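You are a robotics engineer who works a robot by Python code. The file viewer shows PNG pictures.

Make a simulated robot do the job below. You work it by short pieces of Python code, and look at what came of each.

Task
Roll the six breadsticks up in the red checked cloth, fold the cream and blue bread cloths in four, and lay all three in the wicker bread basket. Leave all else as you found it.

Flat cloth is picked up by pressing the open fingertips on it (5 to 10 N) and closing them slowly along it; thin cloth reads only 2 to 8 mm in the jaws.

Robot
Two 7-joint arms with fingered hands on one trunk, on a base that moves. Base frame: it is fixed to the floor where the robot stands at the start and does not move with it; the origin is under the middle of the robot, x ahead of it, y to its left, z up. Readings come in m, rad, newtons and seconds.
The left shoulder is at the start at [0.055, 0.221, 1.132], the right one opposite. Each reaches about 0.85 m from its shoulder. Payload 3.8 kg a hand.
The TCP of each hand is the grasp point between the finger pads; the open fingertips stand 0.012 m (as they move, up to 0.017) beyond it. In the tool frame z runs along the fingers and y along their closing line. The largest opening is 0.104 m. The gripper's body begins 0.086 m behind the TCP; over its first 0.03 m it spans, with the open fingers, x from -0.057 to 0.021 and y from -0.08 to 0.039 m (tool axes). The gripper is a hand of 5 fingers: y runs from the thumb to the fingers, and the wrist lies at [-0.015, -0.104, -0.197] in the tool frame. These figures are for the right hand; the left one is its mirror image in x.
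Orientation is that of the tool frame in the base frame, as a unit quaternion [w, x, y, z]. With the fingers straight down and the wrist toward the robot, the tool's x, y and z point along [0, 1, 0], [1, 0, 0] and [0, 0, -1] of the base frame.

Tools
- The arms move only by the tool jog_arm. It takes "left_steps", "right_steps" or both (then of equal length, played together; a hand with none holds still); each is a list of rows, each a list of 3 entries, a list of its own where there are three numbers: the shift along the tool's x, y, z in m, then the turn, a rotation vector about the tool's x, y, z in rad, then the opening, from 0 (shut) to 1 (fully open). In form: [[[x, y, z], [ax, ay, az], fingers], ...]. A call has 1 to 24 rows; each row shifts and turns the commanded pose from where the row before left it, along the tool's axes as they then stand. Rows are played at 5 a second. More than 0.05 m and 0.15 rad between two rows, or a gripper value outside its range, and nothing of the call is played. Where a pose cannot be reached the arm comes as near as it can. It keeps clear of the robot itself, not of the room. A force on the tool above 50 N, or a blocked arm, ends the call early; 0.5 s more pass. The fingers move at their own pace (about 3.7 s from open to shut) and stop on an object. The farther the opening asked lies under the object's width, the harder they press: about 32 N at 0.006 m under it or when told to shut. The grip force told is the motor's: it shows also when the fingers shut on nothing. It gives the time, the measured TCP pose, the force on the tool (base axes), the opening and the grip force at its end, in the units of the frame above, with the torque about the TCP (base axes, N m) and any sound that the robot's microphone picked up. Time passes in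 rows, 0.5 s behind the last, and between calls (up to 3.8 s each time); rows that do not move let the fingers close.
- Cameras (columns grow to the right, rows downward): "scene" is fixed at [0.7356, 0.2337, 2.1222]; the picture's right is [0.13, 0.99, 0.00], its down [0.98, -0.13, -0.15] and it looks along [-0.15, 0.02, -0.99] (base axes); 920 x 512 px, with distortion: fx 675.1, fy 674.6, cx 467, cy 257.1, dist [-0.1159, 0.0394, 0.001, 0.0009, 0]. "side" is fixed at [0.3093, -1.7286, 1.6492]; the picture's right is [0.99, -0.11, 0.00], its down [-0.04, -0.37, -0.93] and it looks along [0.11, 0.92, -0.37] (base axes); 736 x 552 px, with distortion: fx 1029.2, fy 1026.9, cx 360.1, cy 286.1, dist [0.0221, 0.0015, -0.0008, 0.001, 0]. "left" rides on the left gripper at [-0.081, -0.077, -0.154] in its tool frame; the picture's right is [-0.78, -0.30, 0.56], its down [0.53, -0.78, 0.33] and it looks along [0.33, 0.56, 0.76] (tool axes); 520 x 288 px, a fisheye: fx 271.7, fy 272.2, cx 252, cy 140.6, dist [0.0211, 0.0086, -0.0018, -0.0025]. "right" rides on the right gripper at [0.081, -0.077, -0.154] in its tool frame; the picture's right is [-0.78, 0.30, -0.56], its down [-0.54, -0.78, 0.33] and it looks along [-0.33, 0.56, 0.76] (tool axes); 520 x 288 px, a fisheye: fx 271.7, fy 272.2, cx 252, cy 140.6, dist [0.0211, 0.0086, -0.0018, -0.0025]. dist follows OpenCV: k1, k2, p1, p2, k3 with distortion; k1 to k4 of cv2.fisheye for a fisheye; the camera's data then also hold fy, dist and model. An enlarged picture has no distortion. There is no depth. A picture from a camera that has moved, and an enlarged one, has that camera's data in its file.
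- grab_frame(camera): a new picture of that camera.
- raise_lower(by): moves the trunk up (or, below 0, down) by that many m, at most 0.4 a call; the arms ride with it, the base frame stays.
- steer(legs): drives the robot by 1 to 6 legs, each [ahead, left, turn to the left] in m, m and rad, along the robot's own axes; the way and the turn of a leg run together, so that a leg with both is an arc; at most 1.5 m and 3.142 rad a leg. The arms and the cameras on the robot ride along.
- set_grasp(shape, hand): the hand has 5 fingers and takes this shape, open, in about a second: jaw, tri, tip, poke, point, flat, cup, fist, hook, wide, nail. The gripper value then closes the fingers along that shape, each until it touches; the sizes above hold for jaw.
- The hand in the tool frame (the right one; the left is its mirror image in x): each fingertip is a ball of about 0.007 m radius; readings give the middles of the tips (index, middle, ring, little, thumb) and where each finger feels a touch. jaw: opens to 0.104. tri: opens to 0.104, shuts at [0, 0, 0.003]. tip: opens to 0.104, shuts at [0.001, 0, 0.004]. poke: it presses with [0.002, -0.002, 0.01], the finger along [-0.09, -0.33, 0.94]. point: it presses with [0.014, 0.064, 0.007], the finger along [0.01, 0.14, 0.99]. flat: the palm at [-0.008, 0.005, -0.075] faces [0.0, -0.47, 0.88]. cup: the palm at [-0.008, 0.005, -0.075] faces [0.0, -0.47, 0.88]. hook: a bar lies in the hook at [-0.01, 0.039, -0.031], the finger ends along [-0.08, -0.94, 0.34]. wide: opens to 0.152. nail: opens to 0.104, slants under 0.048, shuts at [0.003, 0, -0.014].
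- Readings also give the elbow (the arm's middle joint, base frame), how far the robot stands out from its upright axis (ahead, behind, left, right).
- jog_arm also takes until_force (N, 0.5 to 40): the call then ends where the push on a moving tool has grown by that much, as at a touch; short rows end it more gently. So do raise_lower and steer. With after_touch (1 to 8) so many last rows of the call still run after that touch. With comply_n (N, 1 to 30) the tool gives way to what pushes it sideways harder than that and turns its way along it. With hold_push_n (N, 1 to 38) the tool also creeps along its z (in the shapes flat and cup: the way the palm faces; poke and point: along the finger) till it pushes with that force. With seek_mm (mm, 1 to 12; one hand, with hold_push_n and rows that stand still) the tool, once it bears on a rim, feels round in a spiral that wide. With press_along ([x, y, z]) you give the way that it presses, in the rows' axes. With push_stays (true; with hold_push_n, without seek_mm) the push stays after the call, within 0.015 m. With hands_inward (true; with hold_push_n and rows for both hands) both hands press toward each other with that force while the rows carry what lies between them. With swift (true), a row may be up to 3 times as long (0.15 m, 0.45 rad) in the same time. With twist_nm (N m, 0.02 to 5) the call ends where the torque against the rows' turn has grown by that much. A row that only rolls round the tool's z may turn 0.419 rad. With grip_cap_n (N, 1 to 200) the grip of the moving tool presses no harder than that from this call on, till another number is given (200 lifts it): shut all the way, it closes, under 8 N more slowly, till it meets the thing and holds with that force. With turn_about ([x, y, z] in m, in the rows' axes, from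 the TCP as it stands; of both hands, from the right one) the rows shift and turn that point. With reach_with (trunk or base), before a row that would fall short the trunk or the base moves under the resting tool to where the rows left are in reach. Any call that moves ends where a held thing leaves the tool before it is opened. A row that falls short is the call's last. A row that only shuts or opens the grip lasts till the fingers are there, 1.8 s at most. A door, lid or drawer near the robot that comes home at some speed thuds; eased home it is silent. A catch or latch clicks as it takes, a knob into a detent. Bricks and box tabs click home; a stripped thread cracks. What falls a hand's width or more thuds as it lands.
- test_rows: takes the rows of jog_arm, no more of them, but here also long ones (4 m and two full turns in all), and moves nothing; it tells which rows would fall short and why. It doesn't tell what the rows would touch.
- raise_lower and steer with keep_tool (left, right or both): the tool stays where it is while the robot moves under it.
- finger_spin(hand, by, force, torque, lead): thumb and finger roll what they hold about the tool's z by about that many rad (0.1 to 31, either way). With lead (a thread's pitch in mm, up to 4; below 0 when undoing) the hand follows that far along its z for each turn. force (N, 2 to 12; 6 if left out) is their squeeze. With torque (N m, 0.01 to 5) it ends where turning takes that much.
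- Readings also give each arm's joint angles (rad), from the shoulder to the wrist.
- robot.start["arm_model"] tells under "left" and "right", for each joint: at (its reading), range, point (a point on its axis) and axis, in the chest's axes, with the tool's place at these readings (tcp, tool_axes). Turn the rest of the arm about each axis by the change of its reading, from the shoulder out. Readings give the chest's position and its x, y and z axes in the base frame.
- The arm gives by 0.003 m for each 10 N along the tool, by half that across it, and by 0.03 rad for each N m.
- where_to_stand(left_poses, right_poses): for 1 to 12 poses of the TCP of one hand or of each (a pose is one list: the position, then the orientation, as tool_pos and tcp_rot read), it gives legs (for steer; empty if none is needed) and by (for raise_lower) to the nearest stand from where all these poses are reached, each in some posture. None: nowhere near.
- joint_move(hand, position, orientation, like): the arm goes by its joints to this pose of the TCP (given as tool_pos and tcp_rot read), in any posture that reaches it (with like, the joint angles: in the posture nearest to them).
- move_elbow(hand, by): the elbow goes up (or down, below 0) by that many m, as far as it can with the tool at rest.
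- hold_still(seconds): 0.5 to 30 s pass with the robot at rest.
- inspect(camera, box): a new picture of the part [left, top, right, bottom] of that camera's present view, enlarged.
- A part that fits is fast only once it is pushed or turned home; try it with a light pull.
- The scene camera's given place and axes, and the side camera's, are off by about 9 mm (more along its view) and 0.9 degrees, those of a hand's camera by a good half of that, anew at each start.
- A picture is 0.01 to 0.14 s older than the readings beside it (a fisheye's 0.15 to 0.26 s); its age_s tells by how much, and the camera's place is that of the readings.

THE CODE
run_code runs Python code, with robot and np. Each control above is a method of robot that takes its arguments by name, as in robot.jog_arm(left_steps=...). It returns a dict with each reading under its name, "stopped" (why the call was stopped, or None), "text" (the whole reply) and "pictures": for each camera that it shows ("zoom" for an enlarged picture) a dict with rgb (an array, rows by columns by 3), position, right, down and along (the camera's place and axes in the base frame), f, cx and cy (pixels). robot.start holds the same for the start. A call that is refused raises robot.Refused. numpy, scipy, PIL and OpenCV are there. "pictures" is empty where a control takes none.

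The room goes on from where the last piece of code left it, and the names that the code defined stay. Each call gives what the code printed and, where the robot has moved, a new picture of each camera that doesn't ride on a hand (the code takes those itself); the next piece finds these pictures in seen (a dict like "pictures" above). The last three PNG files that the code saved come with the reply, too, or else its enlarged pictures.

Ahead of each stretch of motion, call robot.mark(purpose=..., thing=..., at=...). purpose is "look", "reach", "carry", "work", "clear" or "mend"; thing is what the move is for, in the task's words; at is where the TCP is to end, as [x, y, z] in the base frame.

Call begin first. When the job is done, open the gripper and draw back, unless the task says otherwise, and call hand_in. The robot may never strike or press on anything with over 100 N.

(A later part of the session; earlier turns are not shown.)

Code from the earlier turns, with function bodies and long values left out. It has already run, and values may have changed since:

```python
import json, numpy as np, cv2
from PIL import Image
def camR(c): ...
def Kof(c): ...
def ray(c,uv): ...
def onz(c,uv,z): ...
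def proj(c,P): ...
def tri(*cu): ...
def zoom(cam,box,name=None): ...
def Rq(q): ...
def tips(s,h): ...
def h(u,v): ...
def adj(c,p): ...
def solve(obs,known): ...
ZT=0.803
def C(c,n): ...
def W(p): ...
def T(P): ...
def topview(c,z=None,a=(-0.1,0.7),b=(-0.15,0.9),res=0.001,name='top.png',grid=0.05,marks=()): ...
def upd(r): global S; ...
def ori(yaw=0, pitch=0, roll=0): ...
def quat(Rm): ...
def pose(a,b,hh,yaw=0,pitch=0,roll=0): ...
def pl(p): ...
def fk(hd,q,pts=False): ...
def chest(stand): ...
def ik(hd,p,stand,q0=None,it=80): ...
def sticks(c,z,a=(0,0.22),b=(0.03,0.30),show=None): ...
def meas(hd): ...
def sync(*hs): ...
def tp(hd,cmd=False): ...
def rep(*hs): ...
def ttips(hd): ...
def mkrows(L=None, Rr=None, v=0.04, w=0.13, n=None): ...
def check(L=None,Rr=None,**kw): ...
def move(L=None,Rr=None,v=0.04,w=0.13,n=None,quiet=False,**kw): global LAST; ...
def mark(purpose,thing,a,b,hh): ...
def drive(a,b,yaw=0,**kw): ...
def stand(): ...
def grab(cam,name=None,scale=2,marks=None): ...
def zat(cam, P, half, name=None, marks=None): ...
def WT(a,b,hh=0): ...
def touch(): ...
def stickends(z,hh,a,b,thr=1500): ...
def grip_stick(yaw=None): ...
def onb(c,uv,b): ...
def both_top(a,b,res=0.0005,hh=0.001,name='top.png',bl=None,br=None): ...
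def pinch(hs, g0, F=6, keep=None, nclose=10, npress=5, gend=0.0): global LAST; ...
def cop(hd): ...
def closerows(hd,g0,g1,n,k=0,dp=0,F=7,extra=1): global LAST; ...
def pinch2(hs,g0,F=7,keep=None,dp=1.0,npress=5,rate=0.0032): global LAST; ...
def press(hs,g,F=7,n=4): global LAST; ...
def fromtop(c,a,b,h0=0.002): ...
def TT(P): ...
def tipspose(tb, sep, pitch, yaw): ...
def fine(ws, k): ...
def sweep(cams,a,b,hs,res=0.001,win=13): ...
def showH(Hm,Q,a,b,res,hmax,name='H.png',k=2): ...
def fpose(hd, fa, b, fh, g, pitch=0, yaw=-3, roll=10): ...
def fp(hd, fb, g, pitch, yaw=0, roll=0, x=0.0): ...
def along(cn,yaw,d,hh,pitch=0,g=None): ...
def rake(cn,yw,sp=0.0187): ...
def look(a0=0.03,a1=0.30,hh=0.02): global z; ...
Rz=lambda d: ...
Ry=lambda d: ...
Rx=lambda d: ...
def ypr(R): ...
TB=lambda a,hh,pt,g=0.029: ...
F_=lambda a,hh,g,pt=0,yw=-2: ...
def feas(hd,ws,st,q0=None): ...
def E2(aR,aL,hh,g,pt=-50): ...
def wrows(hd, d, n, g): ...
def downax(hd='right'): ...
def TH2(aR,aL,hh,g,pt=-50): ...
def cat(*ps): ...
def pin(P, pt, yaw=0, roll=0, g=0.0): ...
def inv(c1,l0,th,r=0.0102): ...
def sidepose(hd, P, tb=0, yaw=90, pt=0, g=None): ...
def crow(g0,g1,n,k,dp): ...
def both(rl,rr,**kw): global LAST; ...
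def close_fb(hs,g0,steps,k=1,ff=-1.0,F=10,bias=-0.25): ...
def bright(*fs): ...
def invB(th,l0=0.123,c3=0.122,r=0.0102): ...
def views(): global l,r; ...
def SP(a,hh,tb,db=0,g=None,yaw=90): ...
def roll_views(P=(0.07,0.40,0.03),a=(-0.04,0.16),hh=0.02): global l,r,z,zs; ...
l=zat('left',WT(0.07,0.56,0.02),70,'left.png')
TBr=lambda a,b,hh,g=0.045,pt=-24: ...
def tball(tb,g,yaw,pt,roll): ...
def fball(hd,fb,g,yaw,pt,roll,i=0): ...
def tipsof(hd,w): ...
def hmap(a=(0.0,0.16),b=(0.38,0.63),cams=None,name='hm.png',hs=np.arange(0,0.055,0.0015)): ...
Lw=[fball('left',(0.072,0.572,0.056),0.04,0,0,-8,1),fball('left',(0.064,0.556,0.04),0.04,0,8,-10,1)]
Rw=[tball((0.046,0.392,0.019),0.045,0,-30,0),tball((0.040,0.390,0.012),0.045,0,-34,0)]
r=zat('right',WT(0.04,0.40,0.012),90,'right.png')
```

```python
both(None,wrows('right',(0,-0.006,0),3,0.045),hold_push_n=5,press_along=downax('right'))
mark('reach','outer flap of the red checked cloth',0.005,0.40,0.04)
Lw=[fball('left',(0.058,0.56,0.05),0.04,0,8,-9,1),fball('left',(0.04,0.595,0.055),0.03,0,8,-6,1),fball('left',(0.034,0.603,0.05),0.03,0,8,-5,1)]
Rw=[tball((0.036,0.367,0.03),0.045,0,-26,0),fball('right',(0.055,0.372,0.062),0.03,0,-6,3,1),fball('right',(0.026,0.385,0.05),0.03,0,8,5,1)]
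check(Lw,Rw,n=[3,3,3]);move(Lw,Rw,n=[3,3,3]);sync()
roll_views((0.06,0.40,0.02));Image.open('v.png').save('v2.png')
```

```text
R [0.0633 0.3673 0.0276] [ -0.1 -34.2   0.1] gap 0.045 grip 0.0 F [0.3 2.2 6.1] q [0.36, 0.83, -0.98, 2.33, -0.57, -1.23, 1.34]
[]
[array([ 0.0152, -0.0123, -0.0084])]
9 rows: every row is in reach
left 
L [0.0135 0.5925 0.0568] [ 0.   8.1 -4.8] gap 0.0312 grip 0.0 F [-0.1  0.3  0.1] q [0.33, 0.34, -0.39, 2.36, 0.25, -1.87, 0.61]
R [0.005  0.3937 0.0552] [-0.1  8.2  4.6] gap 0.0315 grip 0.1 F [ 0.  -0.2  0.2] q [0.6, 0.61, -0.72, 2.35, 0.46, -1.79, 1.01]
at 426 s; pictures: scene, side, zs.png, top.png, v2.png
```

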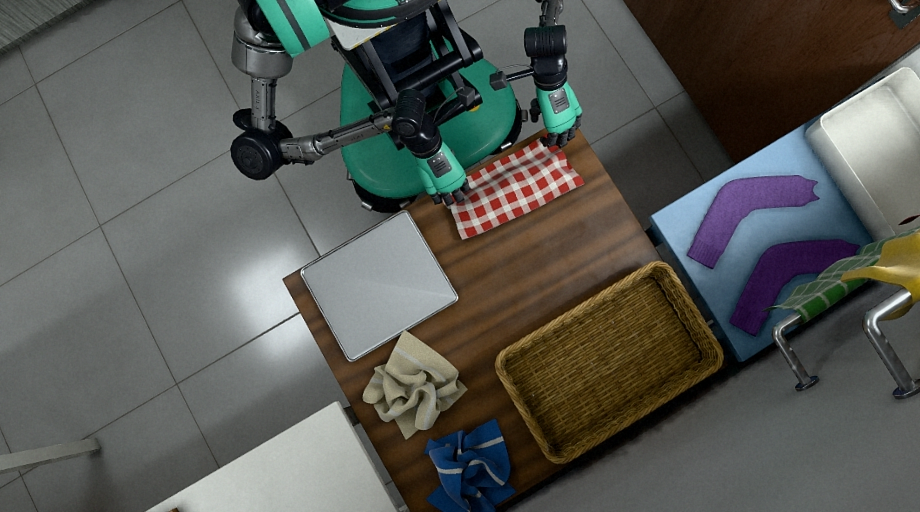

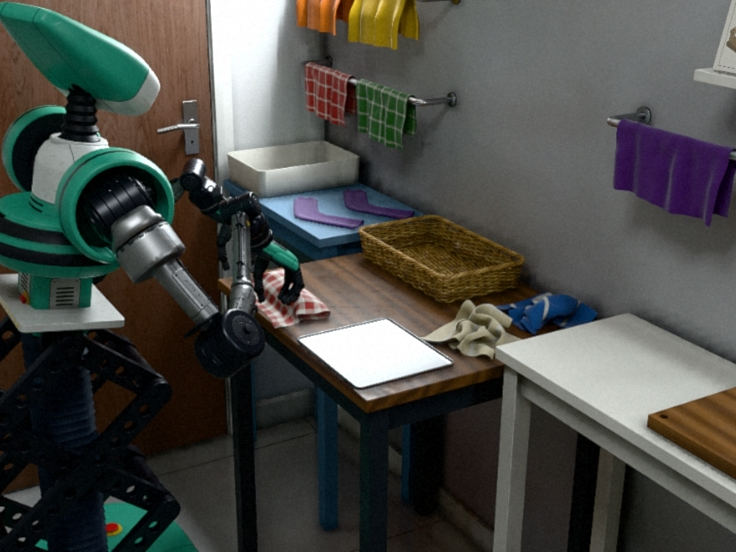

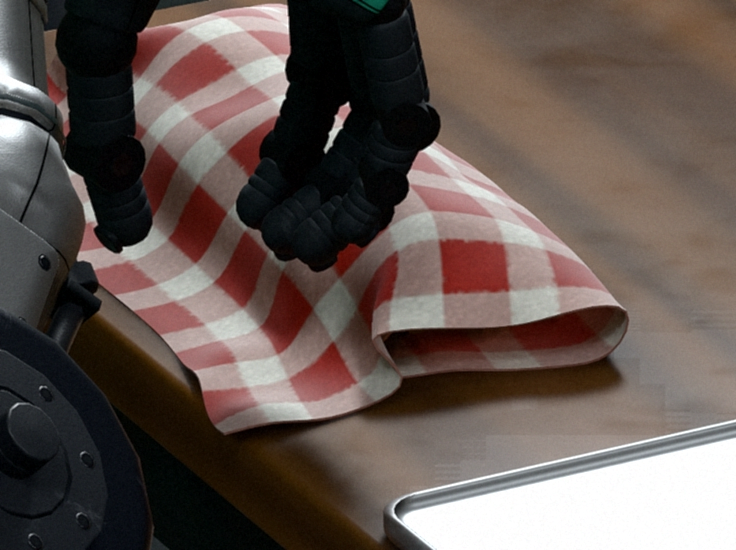

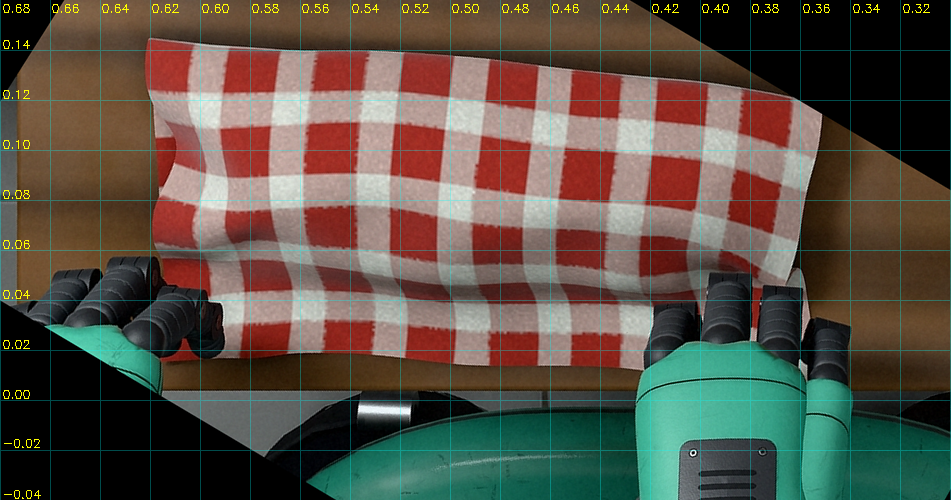

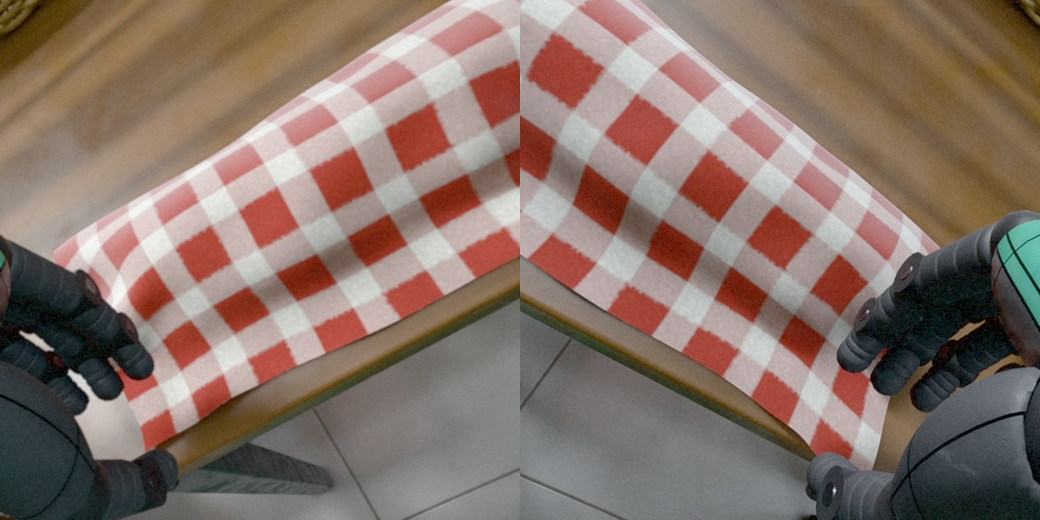

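```python
def avgz(cam,P,half,n=6):
    zz=[zat(cam,P,half) for _ in range(n)];o=dict(zz[0]);o['rgb']=np.mean([x['rgb'] for x in zz],0);return o
def gam(im,g=0.45): return np.clip(255*(np.asarray(im,float)/255)**g,0,255).astype('u1')
zs=avgz('side',WT(0.075,0.37,0.012),32);Image.fromarray(gam(zs['rgb'])).save('zs.png')
z=avgz('scene',WT(0.085,0.61,0.015),35);Image.fromarray(gam(z['rgb'],0.7)).save('z1.png')
z=avgz('scene',WT(0.085,0.37,0.015),35);Image.fromarray(gam(z['rgb'],0.7)).save('z2.png')
```

```text
at 426 s; pictures: zs.png, z1.png, z2.png
```

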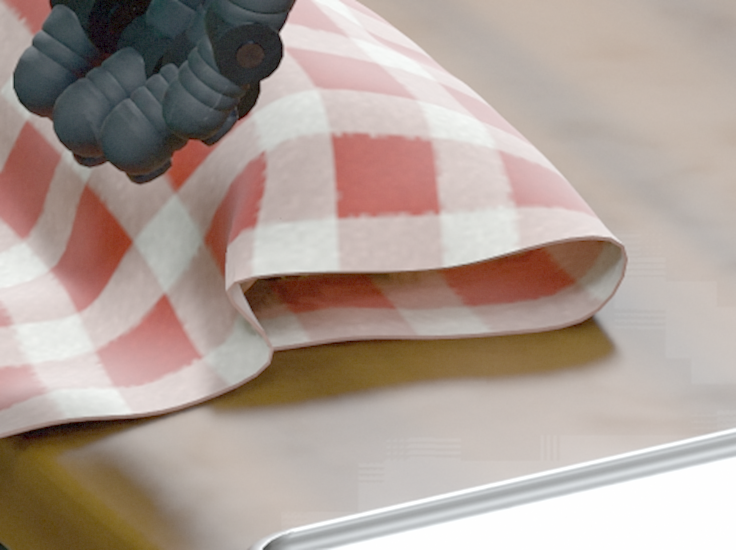

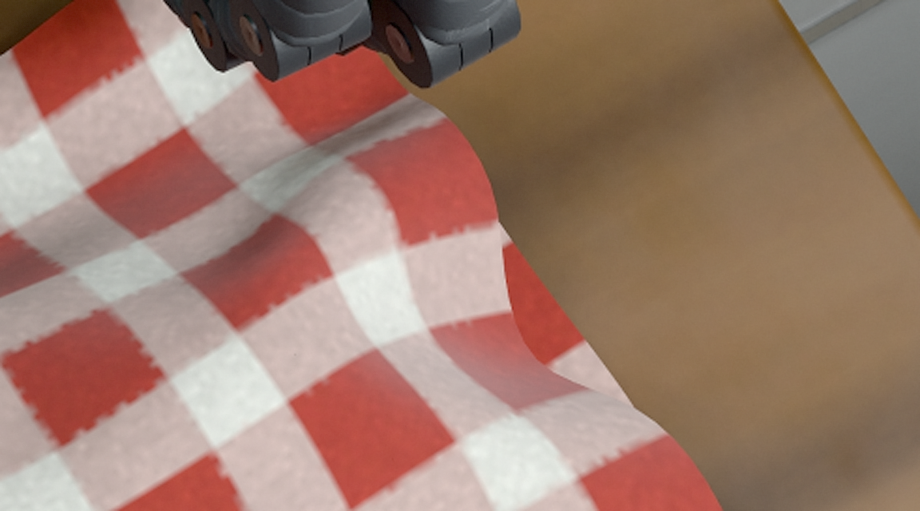

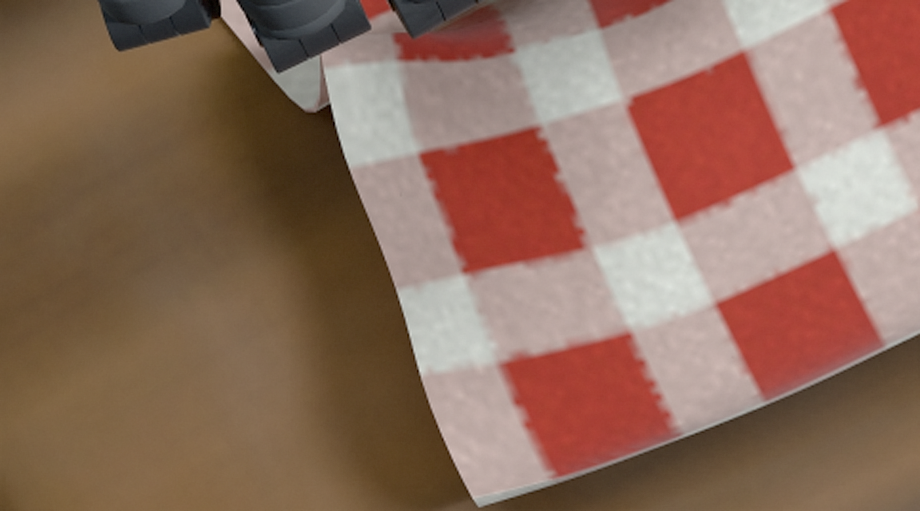

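```python
cl=avgz('left',WT(0.07,0.50,0.02),140,3);cr=avgz('right',WT(0.07,0.49,0.02),140,3);cs=avgz('scene',WT(0.08,0.49,0.02),100,3)
for c_ in (cl,cr,cs): c_['rgb']=c_['rgb'].astype('u1')
def prof(cams,b0,a=(0.0,0.15),wb=0.035,hs=np.arange(0,0.052,0.001),res=0.0005):
    sc=[]
    for hh in hs:
        ims=[cv2.cvtColor(topview(c,ZT+hh,a,(b0-wb,b0+wb),res,None,0),cv2.COLOR_RGB2GRAY).astype('f') for c in cams]
        N=[(im-im.mean(1,keepdims=True))/(im.std(1,keepdims=True)+2) for im in ims]
        t=sum((N[i]*N[j]).mean(1) for i in range(len(N)) for j in range(i))/(len(N)*(len(N)-1)/2)
        sc.append(cv2.blur(t[:,None],(1,5))[:,0])
    sc=np.array(sc);aa=np.arange(a[1],a[0],-res)
    return aa,hs[sc.argmax(0)],sc.max(0)
aa,hp,q=prof([cl,cr],0.49)
for i in range(len(aa)-1,0,-8): print(round(aa[i],3),hp[i].round(3),q[i].round(2))
Image.fromarray(np.hstack([gam(cl['rgb'],.7),gam(cr['rgb'],.7)])).save('v.png')
topview(cs,ZT+0.025,(0,0.16),(0.40,0.58),0.0002,'top.png',0.01)
```

```text
0.0 0.029 0.64
0.004 0.012 0.64
0.008 0.0 0.43
0.012 0.0 0.72
0.016 0.0 0.75
0.02 0.0 0.75
0.024 0.0 0.76
0.028 0.0 0.71
0.032 0.0 0.73
0.036 0.008 0.72
0.04 0.001 0.83
0.044 0.002 0.8
0.048 0.008 0.79
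0.052 0.01 0.8
0.056 0.029 0.77
0.06 0.022 0.87
0.064 0.022 0.87
0.068 0.023 0.88
0.072 0.024 0.89
0.076 0.025 0.89
0.08 0.027 0.88
0.084 0.024 0.87
0.088 0.028 0.82
0.092 0.031 0.85
0.096 0.027 0.89
0.1 0.026 0.87
0.104 0.025 0.86
0.108 0.025 0.86
0.112 0.023 0.85
0.116 0.02 0.84
0.12 0.017 0.79
0.124 0.015 0.78
0.128 0.011 0.79
0.132 0.007 0.78
0.136 0.006 0.77
0.14 0.001 0.76
0.144 0.044 0.69
0.148 0.04 0.69
at 426 s; pictures: v.png, top.png
```

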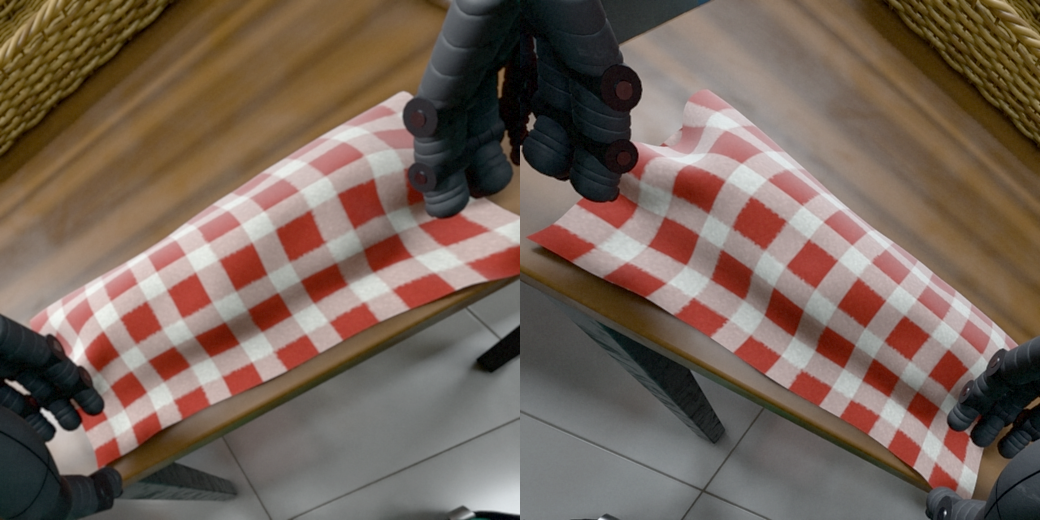

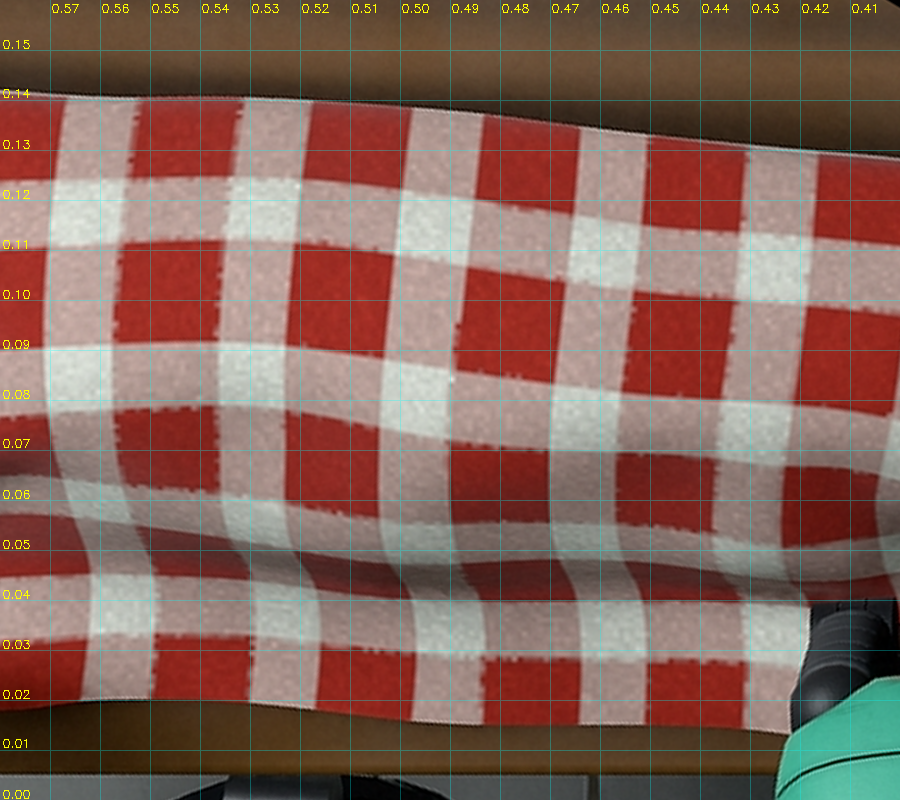

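```python
def cross3(a,b,cams,hs=np.arange(-0.004,0.05,0.001),w=0.013):
    # height of the point seen from the first camera (top view at h=0.025) by matching patches along its ray
    P0=WT(a,b,0.025);o=np.array(cams[0]['position']);out=[]
    for c in cams[1:]:
        sc=[]
        for hh in hs:
            P=T(o+(P0-o)*((ZT+hh-o[2])/(P0[2]-o[2])))
            A_=(P[0]-w,P[0]+w-1e-6);B_=(P[1]-w,P[1]+w-1e-6)
            i0,i1=[cv2.cvtColor(topview(k,ZT+hh,A_,B_,0.0005,None,0),cv2.COLOR_RGB2GRAY).astype('f') for k in (cams[0],c)]
            sc.append(np.corrcoef(i0.ravel(),i1.ravel())[0,1])
        k=int(np.argmax(sc));out.append((hs[k].round(3),round(sc[k],2)))
    return out
for b_,row in ((0.56,(0.039,0.06,0.085,0.118)),(0.527,(0.037,0.056,0.085,0.118)),(0.494,(0.034,0.053,0.08,0.114)),(0.459,(0.034,0.052,0.076,0.11)),(0.426,(0.034,0.048,0.074,0.106))):
    print(b_,[(a_,[(float(x),float(y)) for x,y in cross3(a_,b_,[cs,cl,cr])]) for a_ in row])
```

```text
0.56 [(0.039, [(0.005, 0.88), (0.004, 0.83)]), (0.06, [(0.02, 0.64), (0.019, 0.57)]), (0.085, [(0.037, 0.86), (0.037, 0.7)]), (0.118, [(0.001, 0.79), (0.027, 0.7)])]
0.527 [(0.037, [(0.006, 0.89), (0.005, 0.76)]), (0.056, [(0.026, 0.72), (0.023, 0.66)]), (0.085, [(0.036, 0.9), (0.036, 0.65)]), (0.118, [(0.023, 0.62), (0.023, 0.66)])]
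0.494 [(0.034, [(0.005, 0.92), (0.005, 0.84)]), (0.053, [(0.024, 0.72), (0.022, 0.67)]), (0.08, [(0.038, 0.96), (0.037, 0.72)]), (0.114, [(0.024, 0.62), (-0.001, 0.86)])]
0.459 [(0.034, [(0.004, 0.91), (0.003, 0.85)]), (0.052, [(0.02, 0.55), (0.019, 0.55)]), (0.076, [(0.037, 0.9), (0.037, 0.77)]), (0.11, [(0.028, 0.64), (0.027, 0.62)])]
0.426 [(0.034, [(0.003, 0.75), (0.002, 0.66)]), (0.048, [(0.04, 0.35), (0.04, 0.58)]), (0.074, [(0.036, 0.84), (0.036, 0.79)]), (0.106, [(0.028, 0.68), (0.028, 0.65)])]
at 426 s; pictures: none, as the robot has not moved
```

```python
mark('reach','roll of breadsticks in the red checked cloth',0.09,0.484,0.017)
Lw=[(0.05,0.55,0.085,-2,4,-2,0.104),(0.088,0.488,0.07,-3,0,0),(0.090,0.484,0.04,-3,0,0)]
Rw=[(0.01,0.33,0.085,10,4,2),(0.02,0.275,0.10,23,0,0),(0.02,0.27,0.10,25,0,0)]
check(Lw,Rw,n=[5,5,3]);move(Lw,Rw,n=[5,5,3]);print(ttips('left'))
def views(P=(0.09,0.485,0.025),hr=90,hl=110,zsP=None,zh=55,top=True):
    global r,l,zs,z
    r=zat('right',WT(*P),hr);l=zat('left',WT(*P),hl)
    Image.fromarray(np.hstack([gam(l['rgb'],.65),gam(r['rgb'],.65)])).save('v.png')
    zs=zat('side',WT(*(zsP or (P[0],P[1]-0.06,P[2]))),zh);Image.fromarray(gam(zs['rgb'],.7)).save('zs.png')
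    if top: z=zat('scene',WT(*P),100);topview(z,ZT+P[2],(P[0]-0.11,P[0]+0.11),(P[1]-0.18,P[1]+0.18),0.0004,'top.png',0.02)
views()
```

```text
13 rows: every row is in reach
left 
L [0.0903 0.4832 0.0405] [-2.8  0.1 -0.1] gap 0.0975 grip 0.0 F [-0.1  0.3  0. ] q [0.67, 0.23, -0.8, 1.98, 0.09, -1.7, 0.79]
R [0.0201 0.27   0.0989] [24.9 -0.2  0.3] gap 0.0315 grip 0.0 F [ 0.3 -0.  -0.1] q [0.25, 1.16, -0.13, 2.43, 1.01, -1.26, 0.43]
[[0.1478 0.4745 0.0372]
 [0.1494 0.4912 0.0361]
 [0.1511 0.5078 0.0397]
 [0.1493 0.5233 0.0594]
 [0.0314 0.4864 0.0381]]
at 431 s; pictures: scene, side, v.png, zs.png, top.png
```

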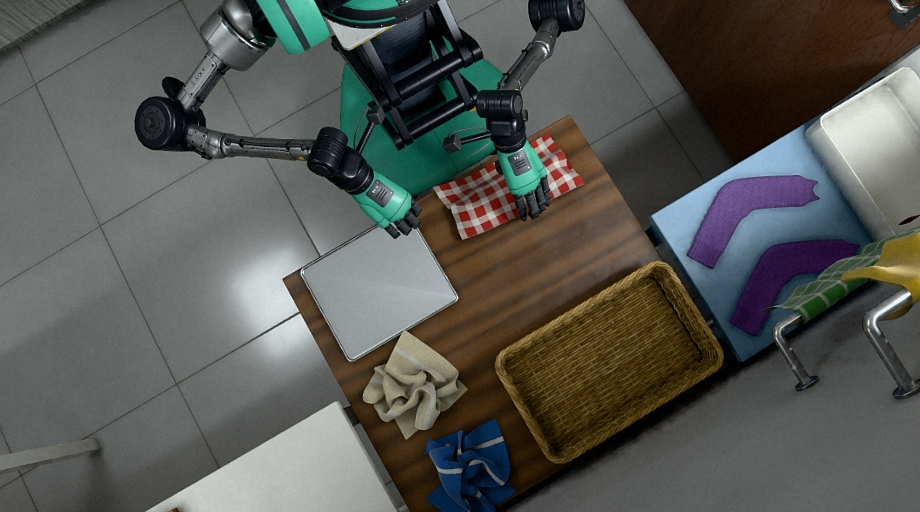

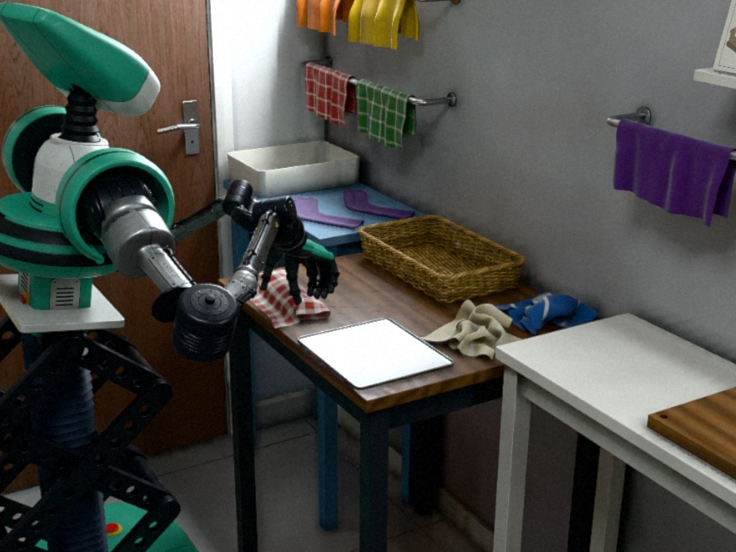

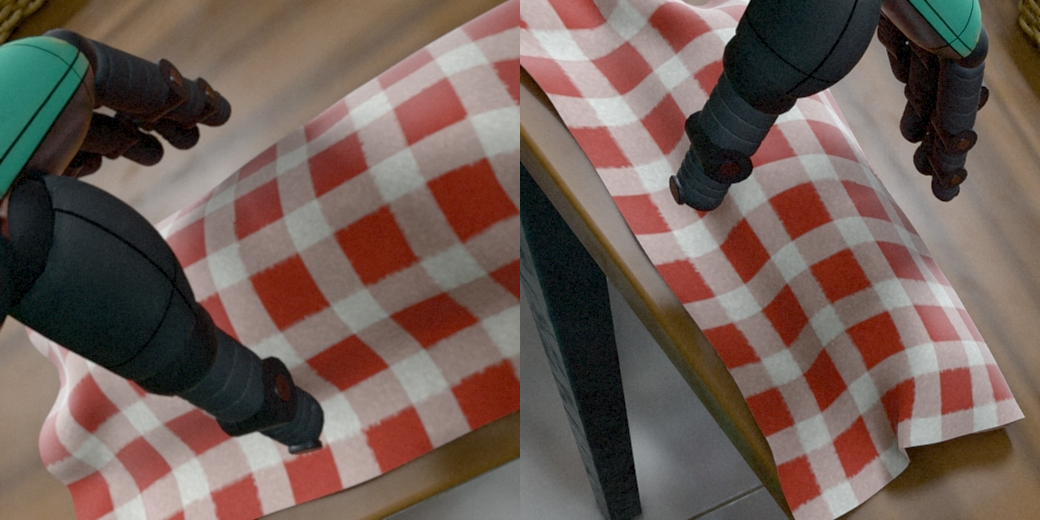

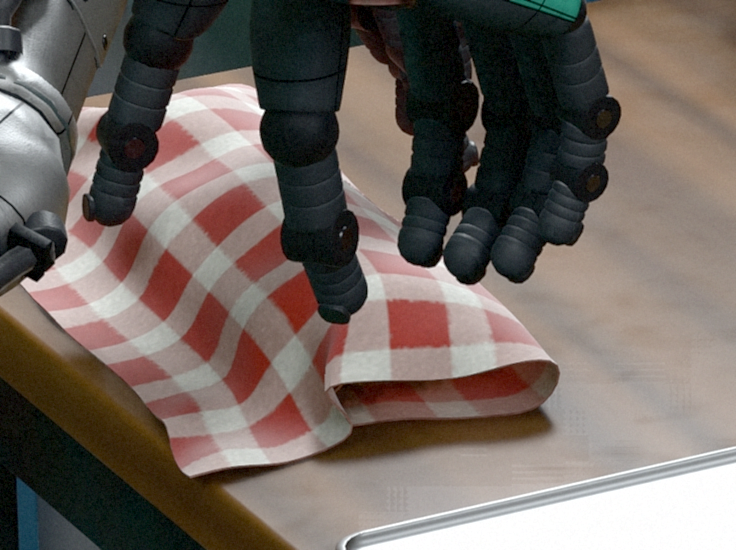

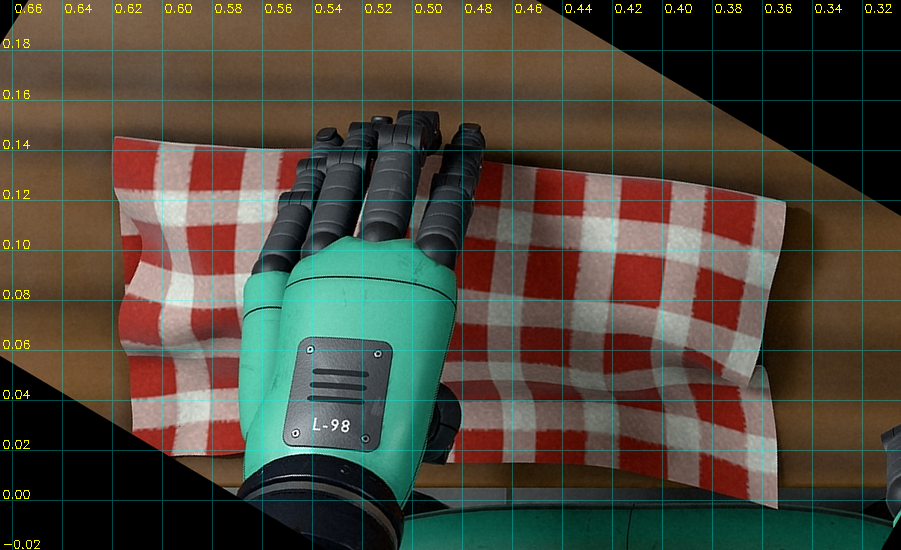

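```python
mark('reach','roll of breadsticks in the red checked cloth',0.09,0.484,0.0135)
move([(0.090,0.484,0.0135,-3,0,0,0.104)],n=[4],until_force=4);print(ttips('left')[[1,4]])
move([(0.090,0.484,0.014,-3,0,0,0.07),(0.090,0.484,0.021,-3,0,0,0.06)],n=[4,5],grip_cap_n=8);print(ttips('left')[[0,1,2,4]]);touch()
views()
```

```text
L [0.0896 0.4837 0.0142] [-2.8  0.1 -0.1] gap 0.0975 grip 0.1 F [ 0.3 -0.   0. ] q [0.62, 0.25, -0.81, 1.96, 0.06, -1.63, 0.81]
[[0.1486 0.4918 0.0098]
 [0.0307 0.4869 0.0118]]
L [0.0897 0.4829 0.0223] [-2.8  0.1 -0.2] gap 0.0473 grip 1.4 F [-0.3  0.1 -0.2] q [0.64, 0.24, -0.81, 1.97, 0.07, -1.66, 0.8]
[[0.1209 0.475  0.0187]
 [0.1227 0.4926 0.0177]
 [0.1269 0.5081 0.0224]
 [0.0599 0.4837 0.0196]]
[]
at 435 s; pictures: scene, side, v.png, zs.png, top.png
```

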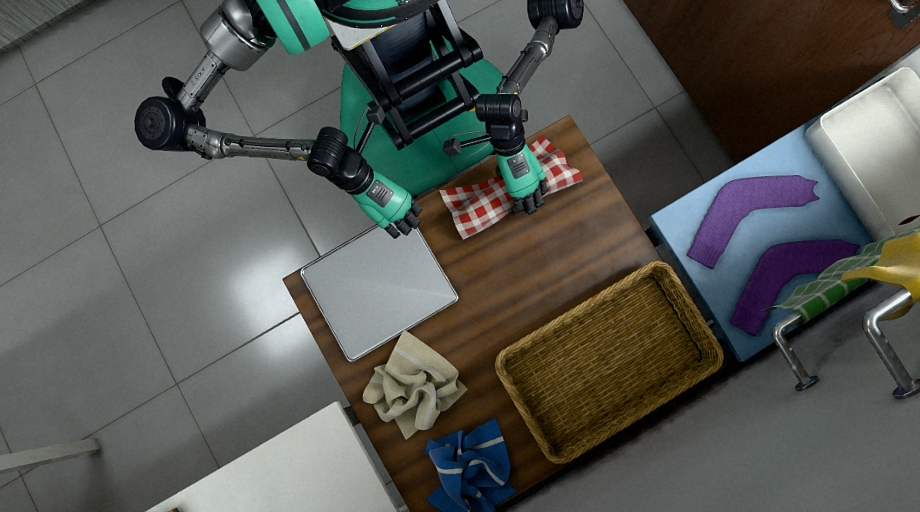

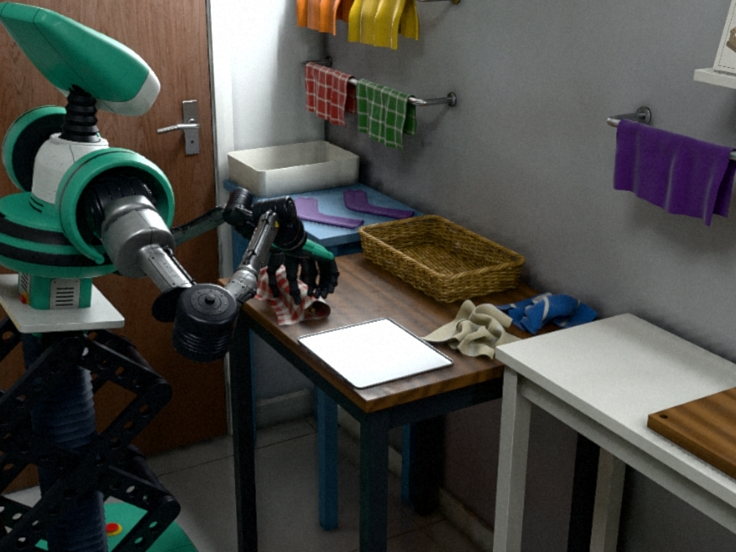

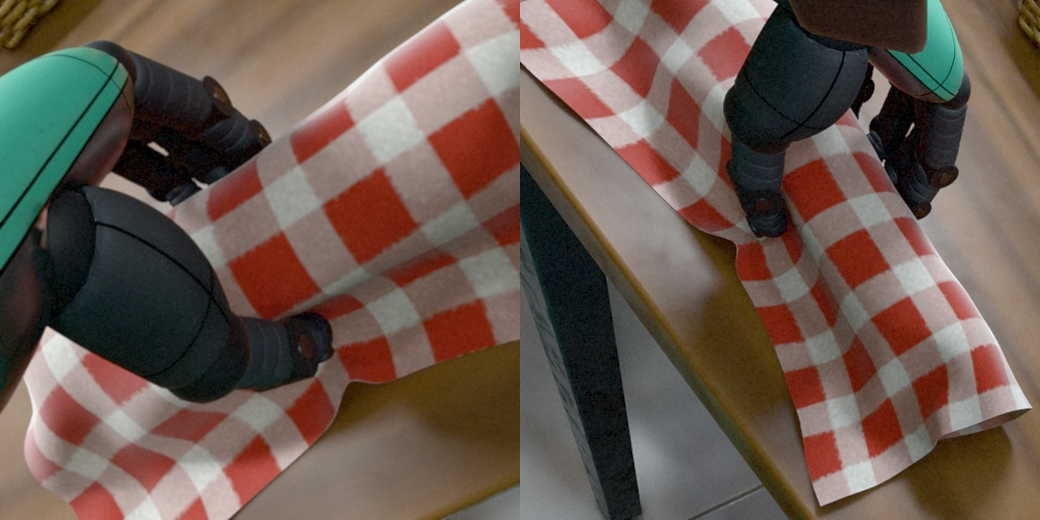

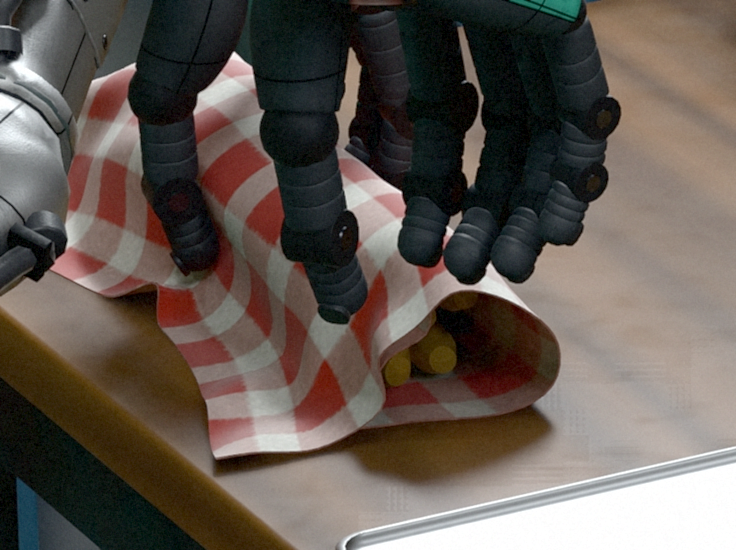

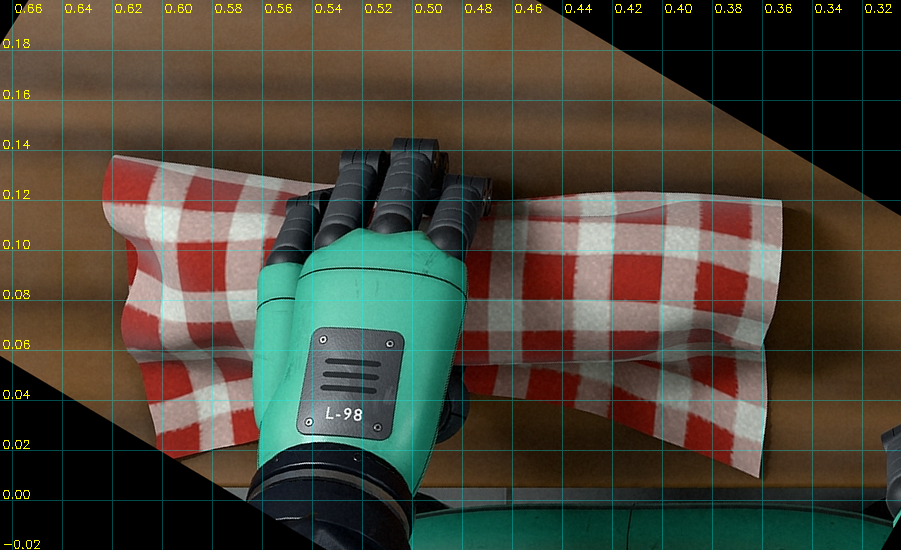

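```python
move([(0.090,0.484,0.0225,-3,0,0,0.0),(0.090,0.484,0.026,-3,0,0,0.0)],n=[3,4]);print(ttips('left')[[0,1,2,4]]);touch()
views()
```

```text
L [0.0895 0.4827 0.0263] [-2.8  0.1 -0.1] gap 0.033 grip 7.6 F [0.7 0.3 0.1] q [0.64, 0.24, -0.8, 1.97, 0.07, -1.67, 0.8]
[[0.1113 0.4756 0.0222]
 [0.1141 0.4918 0.023 ]
 [0.1219 0.5081 0.0263]
 [0.0719 0.4826 0.025 ]]
[]
at 438 s; pictures: scene, side, v.png, zs.png, top.png
```

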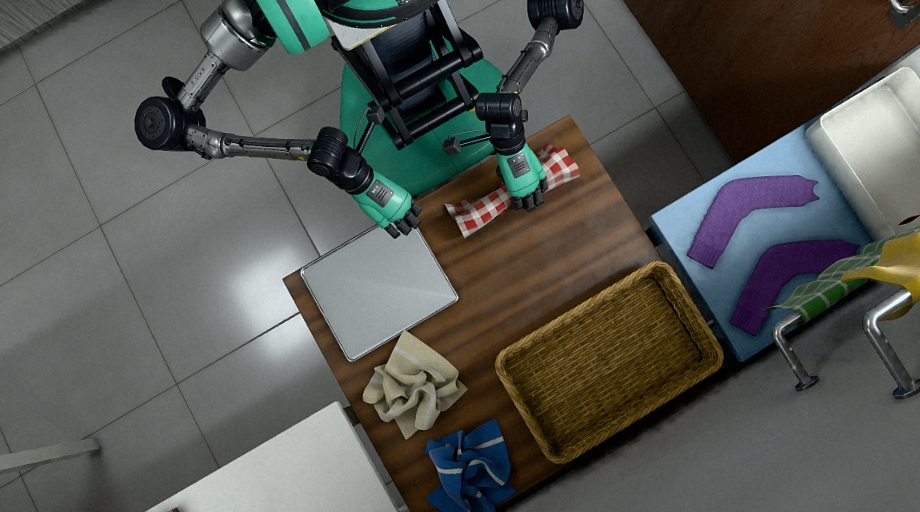

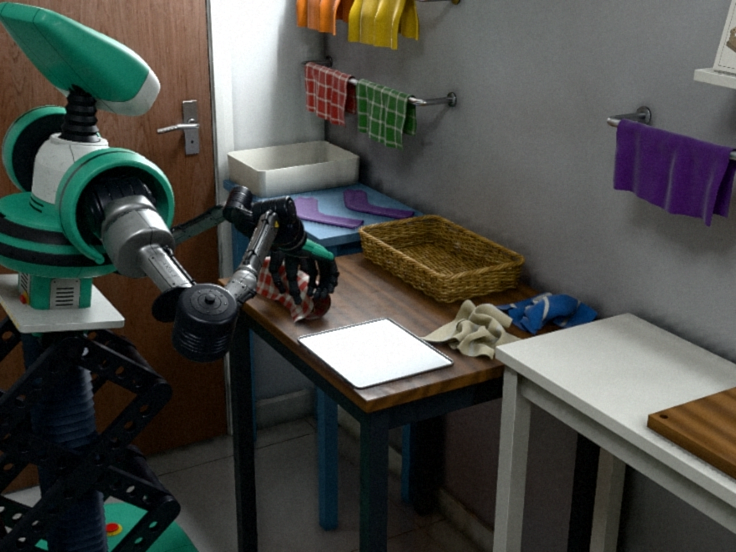

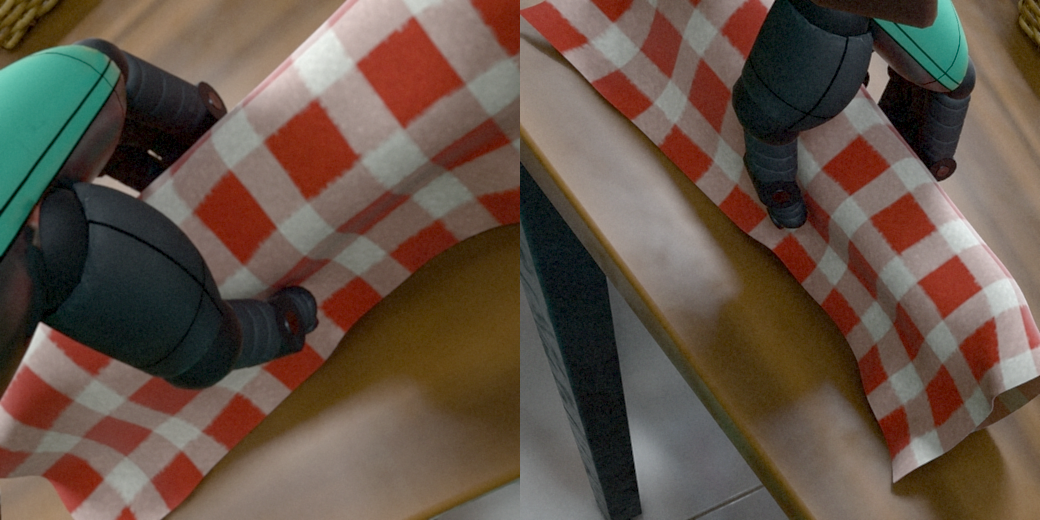

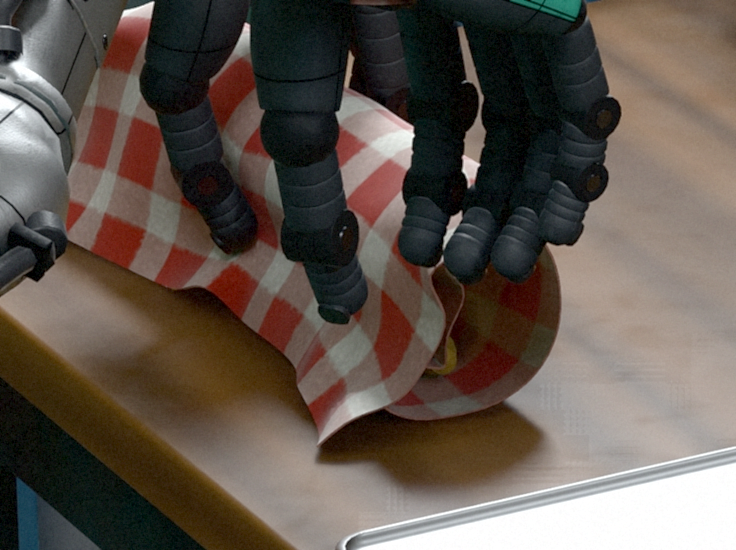

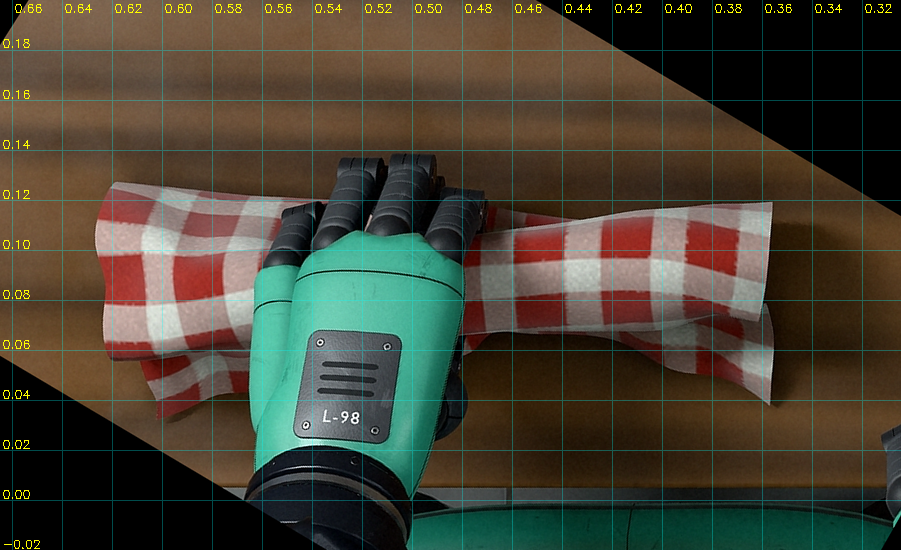

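```python
mark('carry','roll of breadsticks in the red checked cloth',0.09,0.484,0.048)
move([(0.090,0.484,0.028,-3,0,0,0.0),(0.090,0.484,0.048,-3,0,0,0.0)],n=[3,9],grip_cap_n=11);print(ttips('left')[[0,1,2,4]]);touch()
views((0.09,0.485,0.04))
```

```text
L [0.0901 0.483  0.0495] [-2.8  0.1 -0.2] gap 0.025 grip 10.7 F [-0.1  0.4 -1. ] q [0.68, 0.22, -0.78, 1.99, 0.09, -1.73, 0.78]
[[0.1093 0.4761 0.046 ]
 [0.1098 0.4937 0.0463]
 [0.1097 0.5088 0.049 ]
 [0.0774 0.4833 0.0487]]
['left_touch: [-, -, -, -, [0.0005, -0.0059, 0.0003]]']
at 442 s; pictures: scene, side, v.png, zs.png, top.png
```

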